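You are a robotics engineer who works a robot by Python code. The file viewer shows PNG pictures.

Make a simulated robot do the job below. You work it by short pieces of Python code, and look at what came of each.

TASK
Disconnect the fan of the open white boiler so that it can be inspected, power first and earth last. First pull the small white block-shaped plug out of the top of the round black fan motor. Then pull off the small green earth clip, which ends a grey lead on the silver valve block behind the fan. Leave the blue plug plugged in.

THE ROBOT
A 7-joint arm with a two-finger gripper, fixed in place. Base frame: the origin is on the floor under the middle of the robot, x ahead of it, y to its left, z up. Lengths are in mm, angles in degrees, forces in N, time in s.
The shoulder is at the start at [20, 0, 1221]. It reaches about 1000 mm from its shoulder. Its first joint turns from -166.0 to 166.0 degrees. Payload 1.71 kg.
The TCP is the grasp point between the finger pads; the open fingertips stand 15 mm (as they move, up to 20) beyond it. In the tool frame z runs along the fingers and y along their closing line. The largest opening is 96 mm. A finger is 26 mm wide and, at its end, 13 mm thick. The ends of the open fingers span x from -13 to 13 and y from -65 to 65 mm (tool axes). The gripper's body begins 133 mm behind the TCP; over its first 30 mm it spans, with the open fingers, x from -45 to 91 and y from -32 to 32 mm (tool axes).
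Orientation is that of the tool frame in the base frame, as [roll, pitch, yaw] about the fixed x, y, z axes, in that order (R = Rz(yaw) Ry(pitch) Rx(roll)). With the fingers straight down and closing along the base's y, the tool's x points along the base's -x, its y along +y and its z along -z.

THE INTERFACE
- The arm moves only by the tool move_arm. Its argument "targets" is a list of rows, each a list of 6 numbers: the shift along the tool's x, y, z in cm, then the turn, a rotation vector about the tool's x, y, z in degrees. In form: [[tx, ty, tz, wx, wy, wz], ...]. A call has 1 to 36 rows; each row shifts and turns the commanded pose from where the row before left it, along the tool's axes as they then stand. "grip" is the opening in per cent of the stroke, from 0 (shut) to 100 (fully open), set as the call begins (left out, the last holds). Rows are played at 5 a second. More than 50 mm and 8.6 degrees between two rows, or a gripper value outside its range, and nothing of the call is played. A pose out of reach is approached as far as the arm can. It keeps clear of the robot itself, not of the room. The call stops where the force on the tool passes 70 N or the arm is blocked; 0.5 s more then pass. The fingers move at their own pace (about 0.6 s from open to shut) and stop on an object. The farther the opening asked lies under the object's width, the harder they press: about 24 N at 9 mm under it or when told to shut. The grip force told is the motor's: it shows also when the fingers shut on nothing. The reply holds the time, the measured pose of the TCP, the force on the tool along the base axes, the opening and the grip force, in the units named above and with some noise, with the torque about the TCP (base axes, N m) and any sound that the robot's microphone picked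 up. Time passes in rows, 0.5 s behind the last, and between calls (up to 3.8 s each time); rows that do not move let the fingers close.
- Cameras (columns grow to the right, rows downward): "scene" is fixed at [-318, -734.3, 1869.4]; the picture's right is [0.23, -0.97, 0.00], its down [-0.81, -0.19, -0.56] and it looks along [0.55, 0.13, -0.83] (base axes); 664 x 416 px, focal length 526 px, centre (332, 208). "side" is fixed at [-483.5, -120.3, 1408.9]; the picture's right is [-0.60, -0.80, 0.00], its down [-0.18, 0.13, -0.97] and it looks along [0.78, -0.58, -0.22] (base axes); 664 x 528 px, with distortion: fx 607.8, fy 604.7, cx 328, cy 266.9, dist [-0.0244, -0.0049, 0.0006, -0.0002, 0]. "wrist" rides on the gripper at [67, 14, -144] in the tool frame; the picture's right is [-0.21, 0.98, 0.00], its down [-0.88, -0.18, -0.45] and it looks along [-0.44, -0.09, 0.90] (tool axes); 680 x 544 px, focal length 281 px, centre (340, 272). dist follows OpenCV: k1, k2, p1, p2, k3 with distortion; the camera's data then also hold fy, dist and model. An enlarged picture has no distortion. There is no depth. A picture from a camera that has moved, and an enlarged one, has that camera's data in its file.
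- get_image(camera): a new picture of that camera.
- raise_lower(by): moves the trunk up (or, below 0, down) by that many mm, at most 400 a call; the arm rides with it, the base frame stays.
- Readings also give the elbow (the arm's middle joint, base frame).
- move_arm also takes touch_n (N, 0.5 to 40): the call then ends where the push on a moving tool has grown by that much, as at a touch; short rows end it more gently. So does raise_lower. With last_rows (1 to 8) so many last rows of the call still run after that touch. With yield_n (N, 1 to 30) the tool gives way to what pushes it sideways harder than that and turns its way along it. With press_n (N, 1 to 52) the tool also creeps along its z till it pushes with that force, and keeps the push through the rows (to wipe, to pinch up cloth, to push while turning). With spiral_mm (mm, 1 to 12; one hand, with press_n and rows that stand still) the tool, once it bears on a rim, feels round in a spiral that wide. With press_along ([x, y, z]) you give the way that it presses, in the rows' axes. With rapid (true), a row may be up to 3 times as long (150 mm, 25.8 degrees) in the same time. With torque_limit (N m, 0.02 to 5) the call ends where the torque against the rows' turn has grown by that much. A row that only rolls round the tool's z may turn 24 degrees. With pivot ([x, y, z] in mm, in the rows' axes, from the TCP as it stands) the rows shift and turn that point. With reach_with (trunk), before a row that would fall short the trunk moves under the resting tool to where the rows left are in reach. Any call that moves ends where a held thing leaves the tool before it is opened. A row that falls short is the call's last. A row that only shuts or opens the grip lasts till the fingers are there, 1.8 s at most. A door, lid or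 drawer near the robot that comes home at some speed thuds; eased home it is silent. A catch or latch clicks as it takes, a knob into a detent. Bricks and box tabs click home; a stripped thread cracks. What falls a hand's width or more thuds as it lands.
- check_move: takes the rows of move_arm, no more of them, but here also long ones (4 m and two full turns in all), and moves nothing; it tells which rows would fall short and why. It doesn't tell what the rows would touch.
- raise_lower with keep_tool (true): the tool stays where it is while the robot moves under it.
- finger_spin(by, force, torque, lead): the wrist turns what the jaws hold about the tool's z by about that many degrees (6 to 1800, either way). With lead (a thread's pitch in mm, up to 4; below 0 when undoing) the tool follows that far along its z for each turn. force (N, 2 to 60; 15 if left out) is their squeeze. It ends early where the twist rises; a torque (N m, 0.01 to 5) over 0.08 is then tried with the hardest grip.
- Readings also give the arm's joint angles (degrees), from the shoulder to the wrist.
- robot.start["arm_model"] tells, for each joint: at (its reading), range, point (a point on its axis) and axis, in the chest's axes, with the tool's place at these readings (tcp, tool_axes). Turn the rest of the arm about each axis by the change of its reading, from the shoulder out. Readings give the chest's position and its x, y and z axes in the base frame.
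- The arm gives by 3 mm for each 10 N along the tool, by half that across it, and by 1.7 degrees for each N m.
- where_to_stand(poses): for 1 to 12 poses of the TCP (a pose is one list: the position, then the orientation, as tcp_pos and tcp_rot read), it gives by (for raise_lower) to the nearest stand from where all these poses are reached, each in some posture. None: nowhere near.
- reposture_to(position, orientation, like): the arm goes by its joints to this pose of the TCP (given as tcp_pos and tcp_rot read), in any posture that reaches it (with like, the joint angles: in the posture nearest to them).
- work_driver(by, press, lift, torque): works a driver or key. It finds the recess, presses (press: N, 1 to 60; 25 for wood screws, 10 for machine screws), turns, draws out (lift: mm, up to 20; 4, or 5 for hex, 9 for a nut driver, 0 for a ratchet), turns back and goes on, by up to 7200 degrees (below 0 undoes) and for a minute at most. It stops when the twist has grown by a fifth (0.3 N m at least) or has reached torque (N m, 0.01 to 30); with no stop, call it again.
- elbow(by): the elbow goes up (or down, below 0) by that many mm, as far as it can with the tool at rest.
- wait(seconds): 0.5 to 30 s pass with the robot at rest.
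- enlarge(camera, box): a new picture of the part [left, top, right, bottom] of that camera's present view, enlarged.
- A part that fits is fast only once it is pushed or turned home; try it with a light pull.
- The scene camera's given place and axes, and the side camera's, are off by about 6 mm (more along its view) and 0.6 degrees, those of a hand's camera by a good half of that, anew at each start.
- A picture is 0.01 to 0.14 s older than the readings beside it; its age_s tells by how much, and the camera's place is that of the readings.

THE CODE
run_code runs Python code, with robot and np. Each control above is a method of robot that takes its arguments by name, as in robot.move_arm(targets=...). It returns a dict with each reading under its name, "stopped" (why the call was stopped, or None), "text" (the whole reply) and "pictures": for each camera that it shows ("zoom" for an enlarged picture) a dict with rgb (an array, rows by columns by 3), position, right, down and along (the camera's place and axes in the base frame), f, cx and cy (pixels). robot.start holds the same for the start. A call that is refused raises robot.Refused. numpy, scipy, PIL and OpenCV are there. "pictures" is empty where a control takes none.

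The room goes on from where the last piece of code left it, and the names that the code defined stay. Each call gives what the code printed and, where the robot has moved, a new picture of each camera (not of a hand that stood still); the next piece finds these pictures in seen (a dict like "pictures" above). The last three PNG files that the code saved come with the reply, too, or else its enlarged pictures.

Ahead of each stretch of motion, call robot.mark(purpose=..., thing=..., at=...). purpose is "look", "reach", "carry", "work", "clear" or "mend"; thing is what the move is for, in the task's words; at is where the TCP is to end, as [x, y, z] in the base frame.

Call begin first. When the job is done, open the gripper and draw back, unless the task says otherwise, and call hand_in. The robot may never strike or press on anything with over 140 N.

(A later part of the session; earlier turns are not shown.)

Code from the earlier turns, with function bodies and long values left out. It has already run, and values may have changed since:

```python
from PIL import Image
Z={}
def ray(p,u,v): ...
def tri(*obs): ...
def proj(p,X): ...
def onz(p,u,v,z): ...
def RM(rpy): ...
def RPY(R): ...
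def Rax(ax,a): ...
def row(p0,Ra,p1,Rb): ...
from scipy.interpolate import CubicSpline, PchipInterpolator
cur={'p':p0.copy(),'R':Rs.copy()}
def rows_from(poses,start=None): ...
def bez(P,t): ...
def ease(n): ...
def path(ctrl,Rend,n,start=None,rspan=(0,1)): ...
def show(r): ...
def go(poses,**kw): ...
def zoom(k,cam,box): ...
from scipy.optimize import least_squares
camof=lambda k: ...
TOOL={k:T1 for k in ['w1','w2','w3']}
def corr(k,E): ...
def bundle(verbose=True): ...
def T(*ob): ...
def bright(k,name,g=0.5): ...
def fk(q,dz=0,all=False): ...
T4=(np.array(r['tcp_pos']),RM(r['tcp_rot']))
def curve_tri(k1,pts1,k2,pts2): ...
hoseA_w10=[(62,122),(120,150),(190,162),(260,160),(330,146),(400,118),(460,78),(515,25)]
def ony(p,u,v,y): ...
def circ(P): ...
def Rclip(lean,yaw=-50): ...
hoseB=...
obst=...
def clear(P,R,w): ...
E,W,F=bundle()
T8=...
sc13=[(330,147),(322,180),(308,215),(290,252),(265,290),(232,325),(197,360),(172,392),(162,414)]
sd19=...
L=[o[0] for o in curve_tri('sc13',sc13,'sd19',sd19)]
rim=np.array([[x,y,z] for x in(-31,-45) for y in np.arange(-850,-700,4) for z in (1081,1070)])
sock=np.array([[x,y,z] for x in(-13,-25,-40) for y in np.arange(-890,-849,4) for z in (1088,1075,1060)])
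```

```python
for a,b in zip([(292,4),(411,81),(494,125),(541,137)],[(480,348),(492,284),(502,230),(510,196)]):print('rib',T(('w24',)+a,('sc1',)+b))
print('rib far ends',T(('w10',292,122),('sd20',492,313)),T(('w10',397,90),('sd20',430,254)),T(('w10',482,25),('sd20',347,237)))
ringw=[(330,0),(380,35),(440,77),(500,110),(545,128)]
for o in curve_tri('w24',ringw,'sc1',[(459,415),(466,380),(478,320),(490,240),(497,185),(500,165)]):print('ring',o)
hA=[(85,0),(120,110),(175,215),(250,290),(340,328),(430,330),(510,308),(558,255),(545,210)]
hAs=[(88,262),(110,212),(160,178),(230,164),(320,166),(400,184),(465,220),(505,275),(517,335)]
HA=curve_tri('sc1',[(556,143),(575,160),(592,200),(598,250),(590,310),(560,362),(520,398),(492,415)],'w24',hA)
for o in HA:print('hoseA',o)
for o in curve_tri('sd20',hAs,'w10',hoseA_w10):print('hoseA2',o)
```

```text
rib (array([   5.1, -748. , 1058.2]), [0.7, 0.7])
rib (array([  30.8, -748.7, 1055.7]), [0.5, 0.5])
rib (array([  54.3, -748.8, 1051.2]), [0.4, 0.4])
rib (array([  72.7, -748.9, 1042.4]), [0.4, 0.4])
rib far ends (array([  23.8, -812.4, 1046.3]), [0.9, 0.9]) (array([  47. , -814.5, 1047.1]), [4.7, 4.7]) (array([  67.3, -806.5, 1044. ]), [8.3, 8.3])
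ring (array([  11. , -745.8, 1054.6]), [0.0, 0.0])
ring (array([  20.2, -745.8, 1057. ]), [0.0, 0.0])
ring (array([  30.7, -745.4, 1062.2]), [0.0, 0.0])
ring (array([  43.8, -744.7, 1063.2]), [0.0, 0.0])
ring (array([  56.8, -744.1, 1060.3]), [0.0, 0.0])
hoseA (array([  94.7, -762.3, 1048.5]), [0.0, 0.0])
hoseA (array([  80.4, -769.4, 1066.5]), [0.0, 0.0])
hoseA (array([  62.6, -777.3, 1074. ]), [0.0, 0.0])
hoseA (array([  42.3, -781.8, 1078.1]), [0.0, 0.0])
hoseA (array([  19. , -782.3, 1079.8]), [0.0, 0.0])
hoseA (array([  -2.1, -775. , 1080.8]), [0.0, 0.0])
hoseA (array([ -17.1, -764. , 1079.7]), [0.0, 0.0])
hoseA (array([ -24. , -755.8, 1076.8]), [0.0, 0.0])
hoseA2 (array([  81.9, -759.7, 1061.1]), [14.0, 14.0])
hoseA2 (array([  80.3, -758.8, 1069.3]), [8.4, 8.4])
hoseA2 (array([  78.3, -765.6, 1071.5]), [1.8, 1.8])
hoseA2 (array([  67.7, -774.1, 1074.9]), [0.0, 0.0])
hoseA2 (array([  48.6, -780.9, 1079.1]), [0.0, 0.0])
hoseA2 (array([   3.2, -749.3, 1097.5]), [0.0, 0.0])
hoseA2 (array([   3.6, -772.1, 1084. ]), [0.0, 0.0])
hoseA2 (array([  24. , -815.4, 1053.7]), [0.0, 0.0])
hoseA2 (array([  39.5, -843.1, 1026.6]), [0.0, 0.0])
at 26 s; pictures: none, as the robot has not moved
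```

```python
edge=[('sd20',u,v) for u,v in[(250,270),(320,305),(370,345),(402,380)]]+[('sc1',u,v) for u,v in[(466,380),(478,320),(490,240),(497,185)]]+[('w24',u,v) for u,v in ringw]
def rr(x):
    out=[]
    for k,u,v in edge:
        p=ony(corr(k,E),u,v,x[0]);out.append(np.hypot(p[0]-28.3,p[2]-x[2])-x[1])
    out.append((x[2]-1006)/2);return out
s=least_squares(rr,[-742,65,1006],loss='soft_l1');print(s.x,np.round(s.fun,1))
yr,rad,zc=s.x
an=np.radians(np.arange(-70,71,3))
ring=np.array([[28.3+rad*np.sin(a),y,zc+rad*np.cos(a)] for a in an for y in yr+np.array([0,4,8,14,20,26])])
hA3=np.array([[80.4,-769.4,1067],[62.6,-777.3,1075],[41,-781.7,1080],[20,-782.2,1081],[-2,-775,1081],[-17,-764,1079.5],[-24,-756,1076.8]])
hA3=CubicSpline(range(7),hA3)(np.linspace(0,6,80))
ob2={'ring':(ring,0),'hA':(hA3,4.6),'hB':(hoseB,4.6),'rim':(rim,0)}
def clear2(P,R,w):
    out={}
    for n,(X,rad_) in ob2.items():
        t=(X-P)@R;best=1e9
        for s_ in(1,-1):
            q=t*[1,s_,1]
            lo=np.array([-10,w/2,-130]);hi=np.array([10,w/2+18,6])
            d=np.linalg.norm(np.maximum(np.maximum(lo-q,q-hi),0),axis=1)
            c=np.c_[np.clip(q[:,0],-8,8),np.full(len(q),w/2+9.5),np.full(len(q),9)]
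            d=np.minimum(d,np.linalg.norm(q-c,axis=1)-9.5)
            best=min(best,d.min()-rad_)
        out[n]=round(float(best),1)
    return out
clip_t=(np.array([28.5,-848,1073])-T8[0])@T8[1];print('clip bottom in tool',clip_t)
for yaw in(-60,-70,-80,-90):
  for lean in(35,28):
    R=Rclip(lean,yaw);best=None
    for z in np.arange(1100,1070,-1):
        c=max(((min(clear2(np.array([x,y,z]),R,19).values()),x,y) for x in(14,18,22,26) for y in np.arange(-766,-745,1.5)))
        if c[0]<2.5:break
        best=(z,c,np.array([c[1],c[2],z])+R@clip_t)
    print(yaw,lean,best)
```

```text
[-745.5   61.7 1002.7] [  4.2   3.3   2.9   2.5  -0.2  19.3 -10.3 144.2  -5.2  -5.3  -3.1  -2.6
  -1.   -1.6]
clip bottom in tool [11.7  2.5 16.5]
-60 35 (np.int64(1092), (2.7, 26, np.float64(-746.5)), array([  28.1, -745.1, 1071.8]))
-60 28 (np.int64(1093), (2.8, 26, np.float64(-746.5)), array([  26.9, -742.9, 1073. ]))
-70 35 (np.int64(1089), (2.5, 26, np.float64(-746.5)), array([  28.3, -745.5, 1068.8]))
-70 28 (np.int64(1090), (2.7, 26, np.float64(-746.5)), array([  27.5, -743.2, 1070. ]))
-80 35 (np.int64(1087), (3.0, 26, np.float64(-746.5)), array([  28.5, -745.9, 1066.8]))
-80 28 (np.int64(1087), (3.2, 26, np.float64(-746.5)), array([  28.1, -743.5, 1067. ]))
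-90 35 (np.int64(1087), (3.1, 26, np.float64(-746.5)), array([  28.5, -746.3, 1066.8]))
-90 28 (np.int64(1086), (2.5, 26, np.float64(-746.5)), array([  28.5, -743.9, 1066. ]))
at 26 s; pictures: none, as the robot has not moved
```

```python
ring=np.array([[28.3+64.5*np.sin(a),y,1006+64.5*np.cos(a)] for a in an for y in -743+np.array([0,4,8,14,20,26])])
ob2['ring']=(ring,0)
for yaw in(-66,-74,-82):
  for lean in(35,30):
    R=Rclip(lean,yaw);best=None
    for z in np.arange(1100,1070,-1):
        c=max(((min(clear2(np.array([x,y,z]),R,19).values()),x,y) for x in(34,38) for y in np.arange(-766,-749,1.0)))
        if c[0]<2.0:break
        best=(z,c,np.array([c[1],c[2],z])+R@clip_t)
    print(yaw,lean,best)
```

```text
-66 35 (np.int64(1092), (2.4, 38, np.float64(-750.0)), array([  40.3, -748.8, 1071.8]))
-66 30 (np.int64(1092), (2.1, 38, np.float64(-750.0)), array([  39.5, -747.2, 1071.9]))
-74 35 (np.int64(1089), (2.3, 38, np.float64(-750.0)), array([  40.4, -749.1, 1068.8]))
-74 30 (np.int64(1089), (2.3, 38, np.float64(-750.0)), array([  39.9, -747.4, 1068.9]))
-82 35 (np.int64(1088), (2.3, 38, np.float64(-752.0)), array([  40.5, -751.5, 1067.8]))
-82 30 (np.int64(1089), (2.3, 38, np.float64(-752.0)), array([  40.3, -749.7, 1068.9]))
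at 26 s; pictures: none, as the robot has not moved
```

```python
R4=Rclip(35,-78)
off=np.array([1.8,-0.9,0.8])
D=np.array([38,-752,1088.5])
P=path([np.array([26,-843,1132])+off,np.array([37,-748,1142])+off,np.array([38,-749,1103])+off],R4,10,rspan=(0.1,0.9))
dense=path([np.array([26,-843,1132]),np.array([37,-748,1142]),np.array([38,-749,1103])],R4,50,rspan=(0.1,0.9))
cl=min(min(clear2(p,R,11).values()) for p,R in dense)
cc=min(np.linalg.norm(np.r_[hoseB,hA3]-(p+R@clip_t),axis=1).min()-4.6-8 for p,R in dense)
print(cl,cc,clear2(D,R4,19),robot.check_move(targets=rows_from(P))['text'])
assert cl>4 and cc>3
robot.mark(purpose='carry',thing='green earth clip: lay it behind the hoses, away from its pin',at=list(D))
r=go(P)
r=go(path([D+off],R4,5),touch_n=3)
T9=(np.array(r['tcp_pos']),RM(r['tcp_rot']))
zoom('w25','wrist',[250,190,410,318]);TOOL['w25']=T9
zoom('sd21','side',[415,335,535,420])
```

```text
12.6 6.839347986328734 {'ring': 2.6, 'hA': 1.5, 'hB': 18.2, 'rim': 40.2} every row is in reach
time: 29.1
tcp_pos: [37.9, -748.6, 1103.1]
tcp_rot: [179.9, 35.2, 101.9]
contact_force: [-0.8, 0.2, 0.0]
moment: [-0.01, 0.01, 0.03]
grip_width: 11.0
grasp_force: 24.0
joint angles: [88.2, 44.7, -8.3, 81.7, 39.1, 23.9, -45.9]
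elbow: [23.6, -308.4, 1483.2]
joints allow a turn about the tool's z of: [230.0, -200.0]
trunk travel left (down, up): [-300.0, 86.0]
chest position: [20.4, 0.8, 1220.0]
chest axes: [[0.9999, 0.0, -0.0164], [0.0, 1.0, 0.0002], [0.0164, -0.0002, 0.9999]]
time: 30.5
tcp_pos: [38.0, -753.2, 1088.5]
tcp_rot: [179.9, 35.2, 101.9]
contact_force: [-0.2, -0.5, -0.9]
moment: [0.02, -0.01, 0.03]
grip_width: 11.0
grasp_force: 24.6
joint angles: [88.8, 46.2, -7.3, 81.2, 39.4, 22.8, -46.5]
elbow: [23.7, -314.3, 1471.7]
joints allow a turn about the tool's z of: [230.0, -200.0]
trunk travel left (down, up): [-300.0, 86.0]
chest position: [20.4, 0.8, 1220.0]
chest axes: [[0.9999, 0.0, -0.0164], [0.0, 1.0, 0.0001], [0.0164, -0.0001, 0.9999]]
at 31 s; pictures: scene, wrist, side, 138_zoom.png, 139_zoom.png
```

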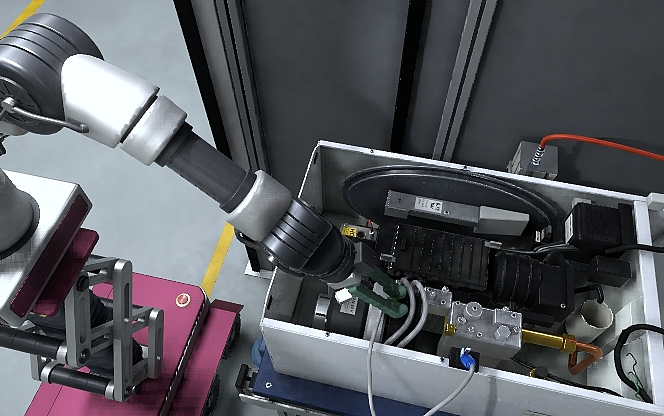

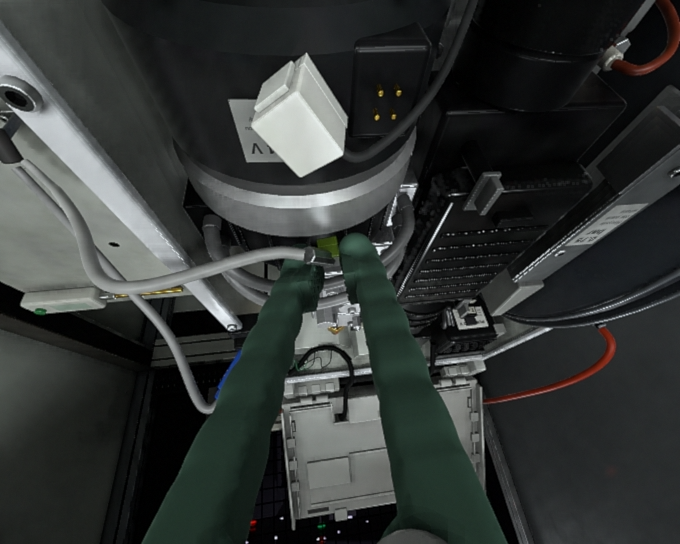

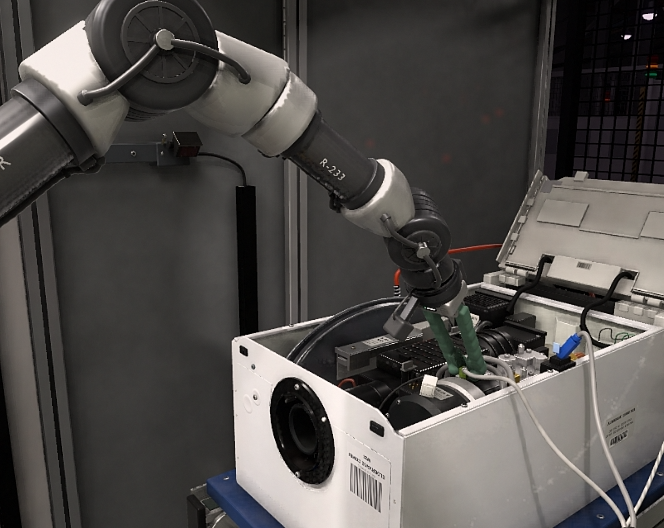

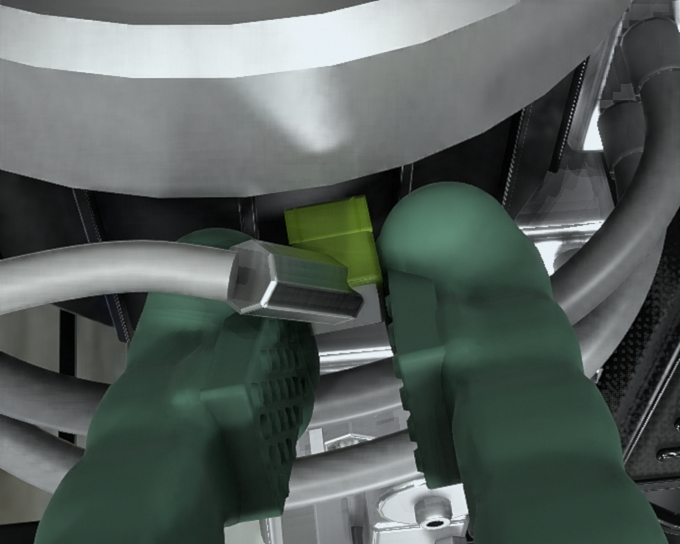

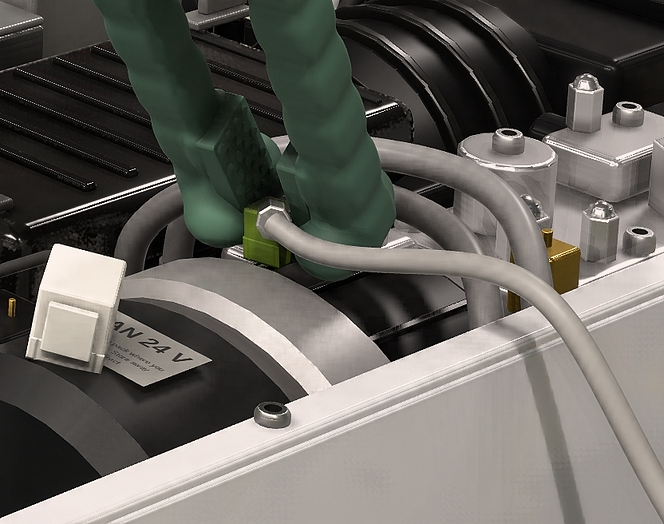

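```python
robot.mark(purpose='clear',thing='green earth clip',at=list(D))
r=go([(cur['p'],R4)]*3,grip=22)
zoom('w26','wrist',[250,170,410,298])
zoom('sd22','side',[415,335,535,420])
zoom('sc14','scene',[350,265,460,360])
```

```text
time: 31.5
tcp_pos: [37.6, -752.8, 1088.0]
tcp_rot: [-180.0, 35.3, 101.9]
contact_force: [1.0, 0.1, 0.7]
mean force: [0.14, 0.01, -0.15]
moment: [-0.01, -0.02, 0.02]
grip_width: 21.4
grasp_force: 0.0
joint angles: [88.9, 46.2, -7.2, 81.3, 39.4, 22.6, -46.7]
elbow: [18.6, -315.4, 1472.7]
joints allow a turn about the tool's z of: [230.0, -200.0]
trunk travel left (down, up): [-300.0, 86.0]
chest position: [20.5, 0.9, 1220.0]
chest axes: [[0.9999, 0.0, -0.0165], [0.0, 1.0, 0.0], [0.0165, 0.0, 0.9999]]
at 32 s; pictures: scene, wrist, side, 142_zoom.png, 143_zoom.png, 144_zoom.png
```

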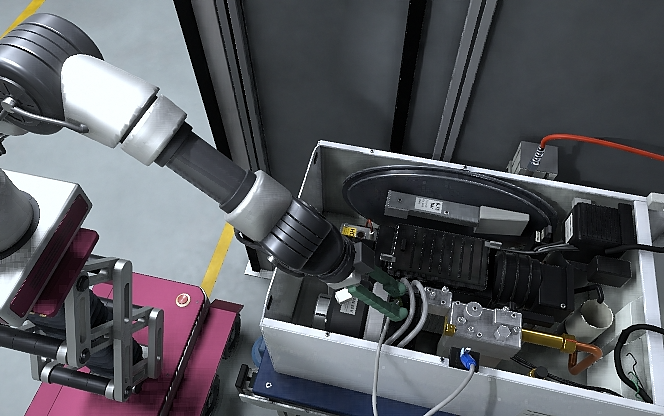

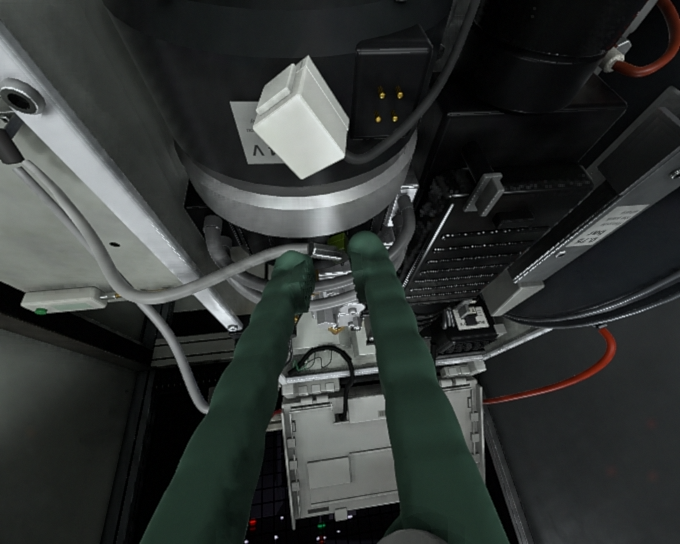

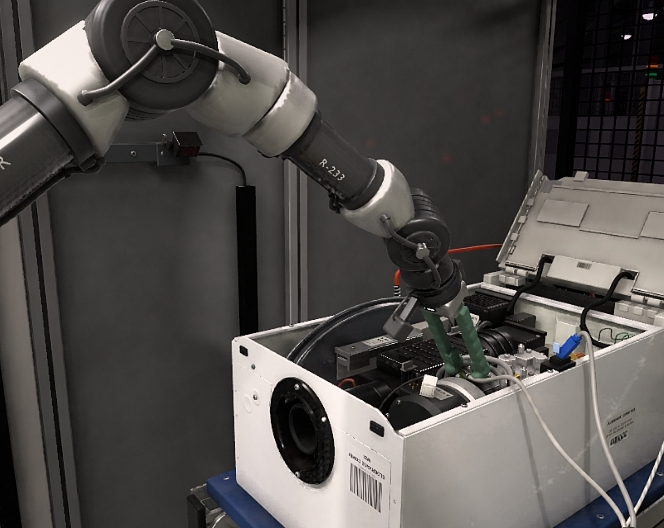

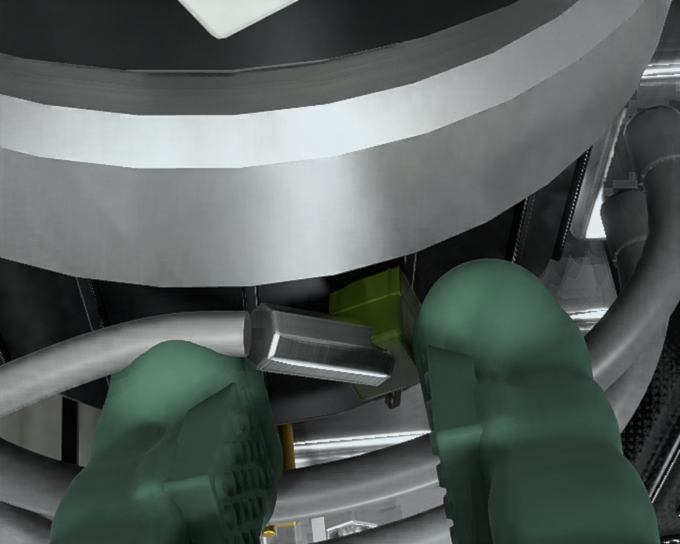

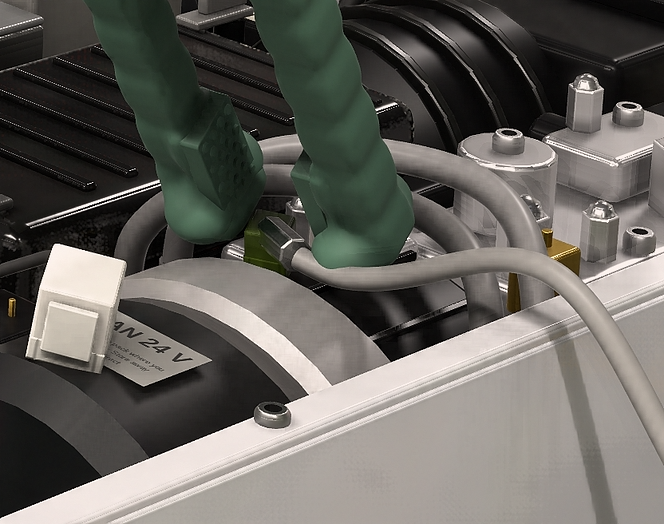

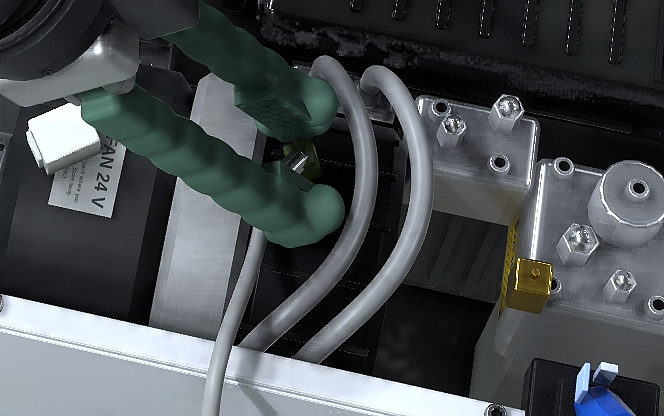

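```python
b=cur['p'].copy()
end=np.array([50,-670,1230.])
robot.mark(purpose='clear',thing='green earth clip',at=list(end))
r=go([(b+[0,dy,dz],R4) for dy,dz in((0,3),(0.5,10),(1.5,21),(3,34))])
r=go(path([cur['p']+[0,8,50],end],Rclip(20,-78),7),grip=100)
zoom('sd23','side',[395,320,595,430])
zoom('sc15','scene',[310,255,510,385])
zoom('w27','wrist',[230,170,450,346])
```

```text
time: 32.8
tcp_pos: [37.4, -748.7, 1122.0]
tcp_rot: [-180.0, 35.2, 101.9]
contact_force: [-0.2, -1.2, -0.4]
moment: [-0.02, 0.03, -0.01]
grip_width: 21.4
grasp_force: 0.1
joint angles: [86.5, 43.5, -11.4, 80.8, 39.8, 26.7, -45.3]
elbow: [29.9, -306.2, 1485.3]
joints allow a turn about the tool's z of: [230.0, -200.0]
trunk travel left (down, up): [-300.0, 86.0]
chest position: [19.6, -0.9, 1220.0]
chest axes: [[0.9999, 0.0, -0.0163], [0.0, 1.0, 0.0001], [0.0163, -0.0001, 0.9999]]
time: 34.7
tcp_pos: [47.9, -668.6, 1229.6]
tcp_rot: [-179.9, 20.2, 101.7]
contact_force: [0.2, 0.0, 0.1]
moment: [-0.01, 0.0, -0.01]
grip_width: 95.5
grasp_force: 0.0
joint angles: [76.2, 34.4, -25.6, 75.6, 25.7, 55.2, -28.5]
elbow: [65.9, -251.8, 1534.2]
joints allow a turn about the tool's z of: [220.0, -190.0]
trunk travel left (down, up): [-300.0, 86.0]
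chest position: [19.6, -0.9, 1220.0]
chest axes: [[0.9999, 0.0, -0.0163], [0.0, 1.0, 0.0001], [0.0163, -0.0001, 0.9999]]
at 35 s; pictures: scene, wrist, side, 148_zoom.png, 149_zoom.png, 150_zoom.png
```

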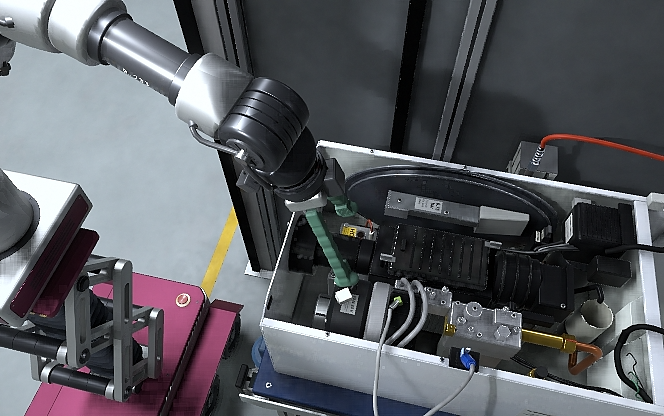

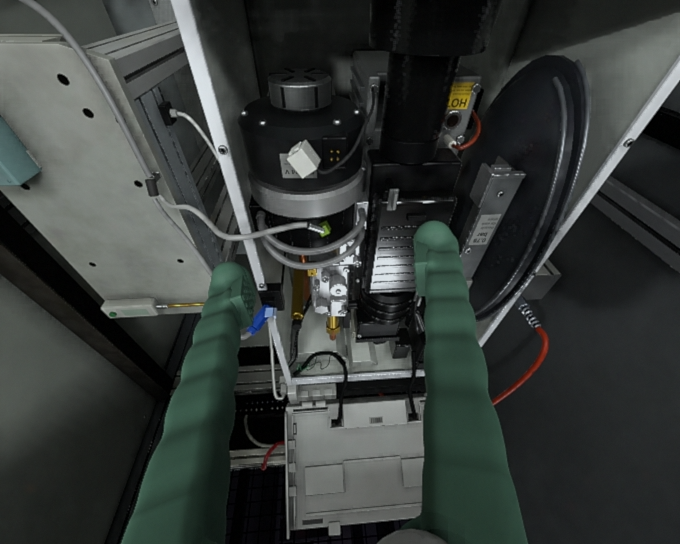

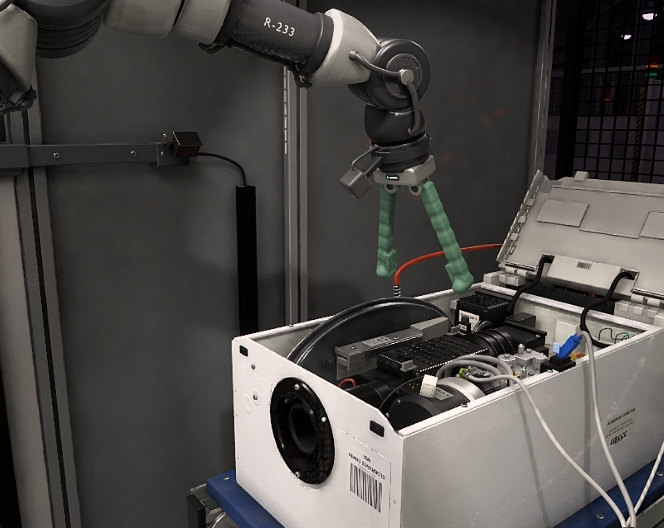

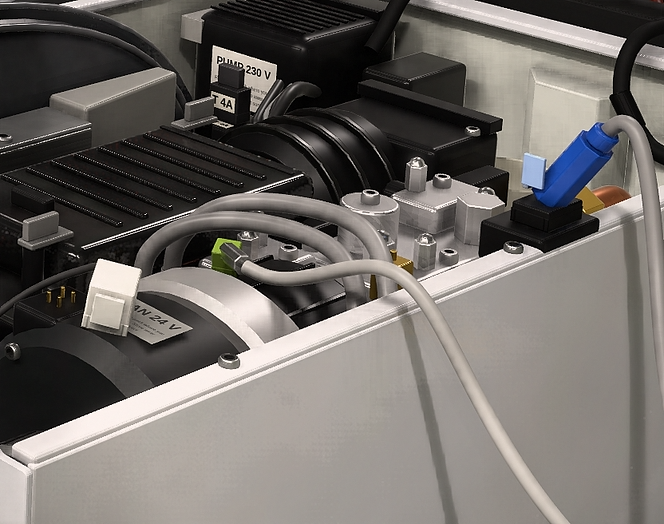

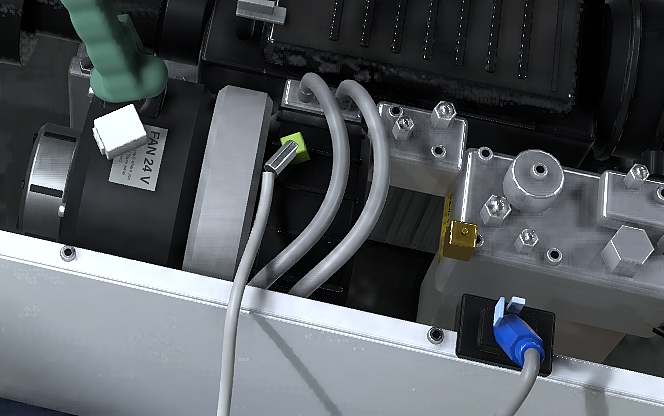

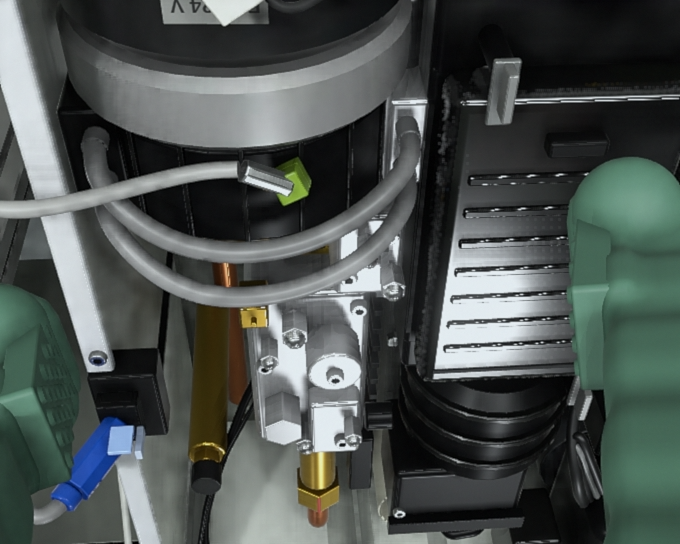

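```python
r=robot.wait(seconds=3);print(r['text'][:300])
zoom('sd24','side',[395,320,595,430])
zoom('sc16','scene',[410,290,520,380])
d=np.abs(Z['sd24']['rgb'].astype(int)-Z['sd23']['rgb'].astype(int)).max(2);print('changed px',(d>50).sum())
```

```text
time: 37.7
tcp_pos: [48.3, -668.4, 1227.5]
tcp_rot: [180.0, 20.2, 101.8]
contact_force: [0.3, -1.1, 0.0]
mean force: [0.14, 0.11, -0.05]
moment: [0.0, -0.01, -0.02]
grip_width: 95.5
grasp_force: 0.0
joint angles: [76.2, 34.5, -25.5, 75.5, 25.7, 55.3, -28.5]
elbow: [65.9, -251.8, 1534.2]
trunk travel
changed px 2
at 38 s; pictures: scene, wrist, side, 153_zoom.png, 154_zoom.png
```

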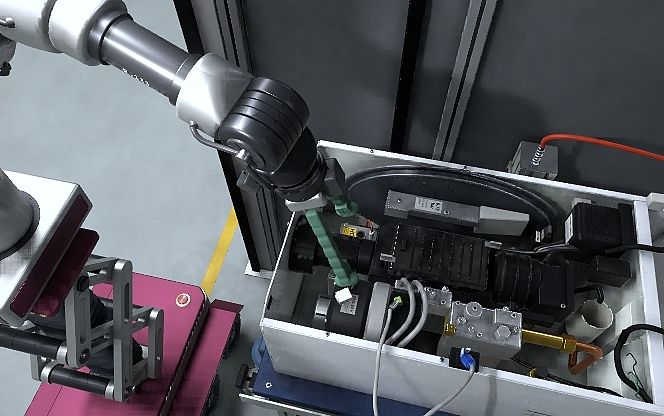

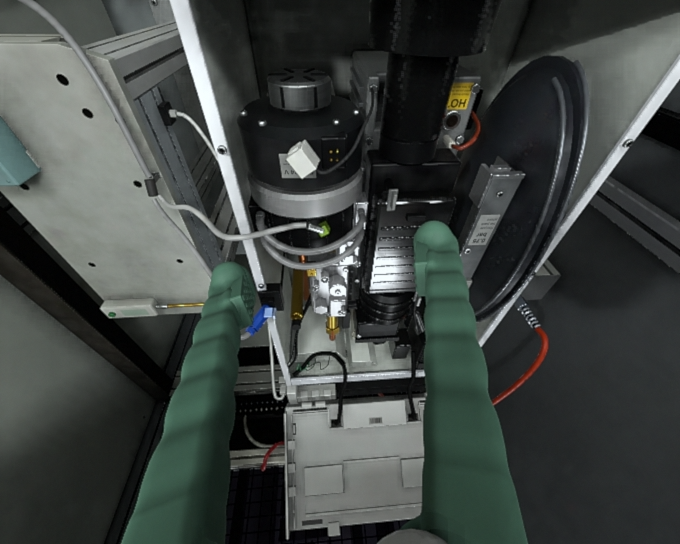

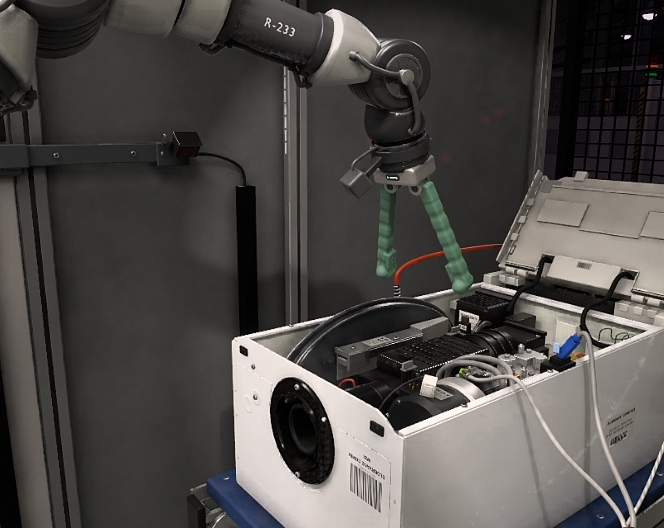

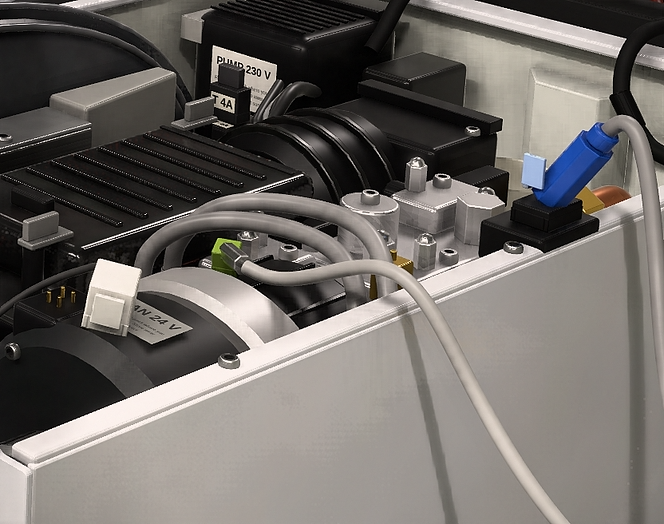

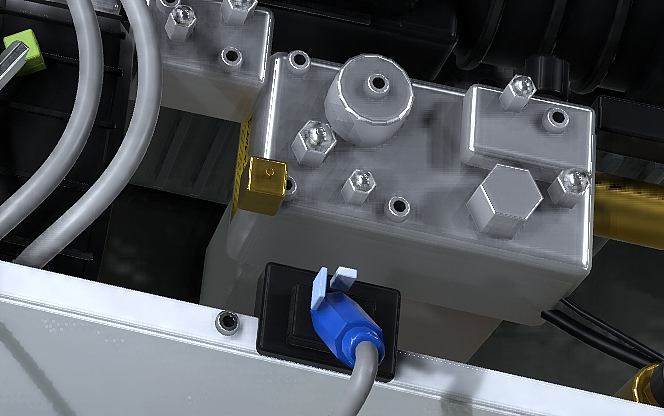

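Request:
hand_in()

```text
Handed in.
```

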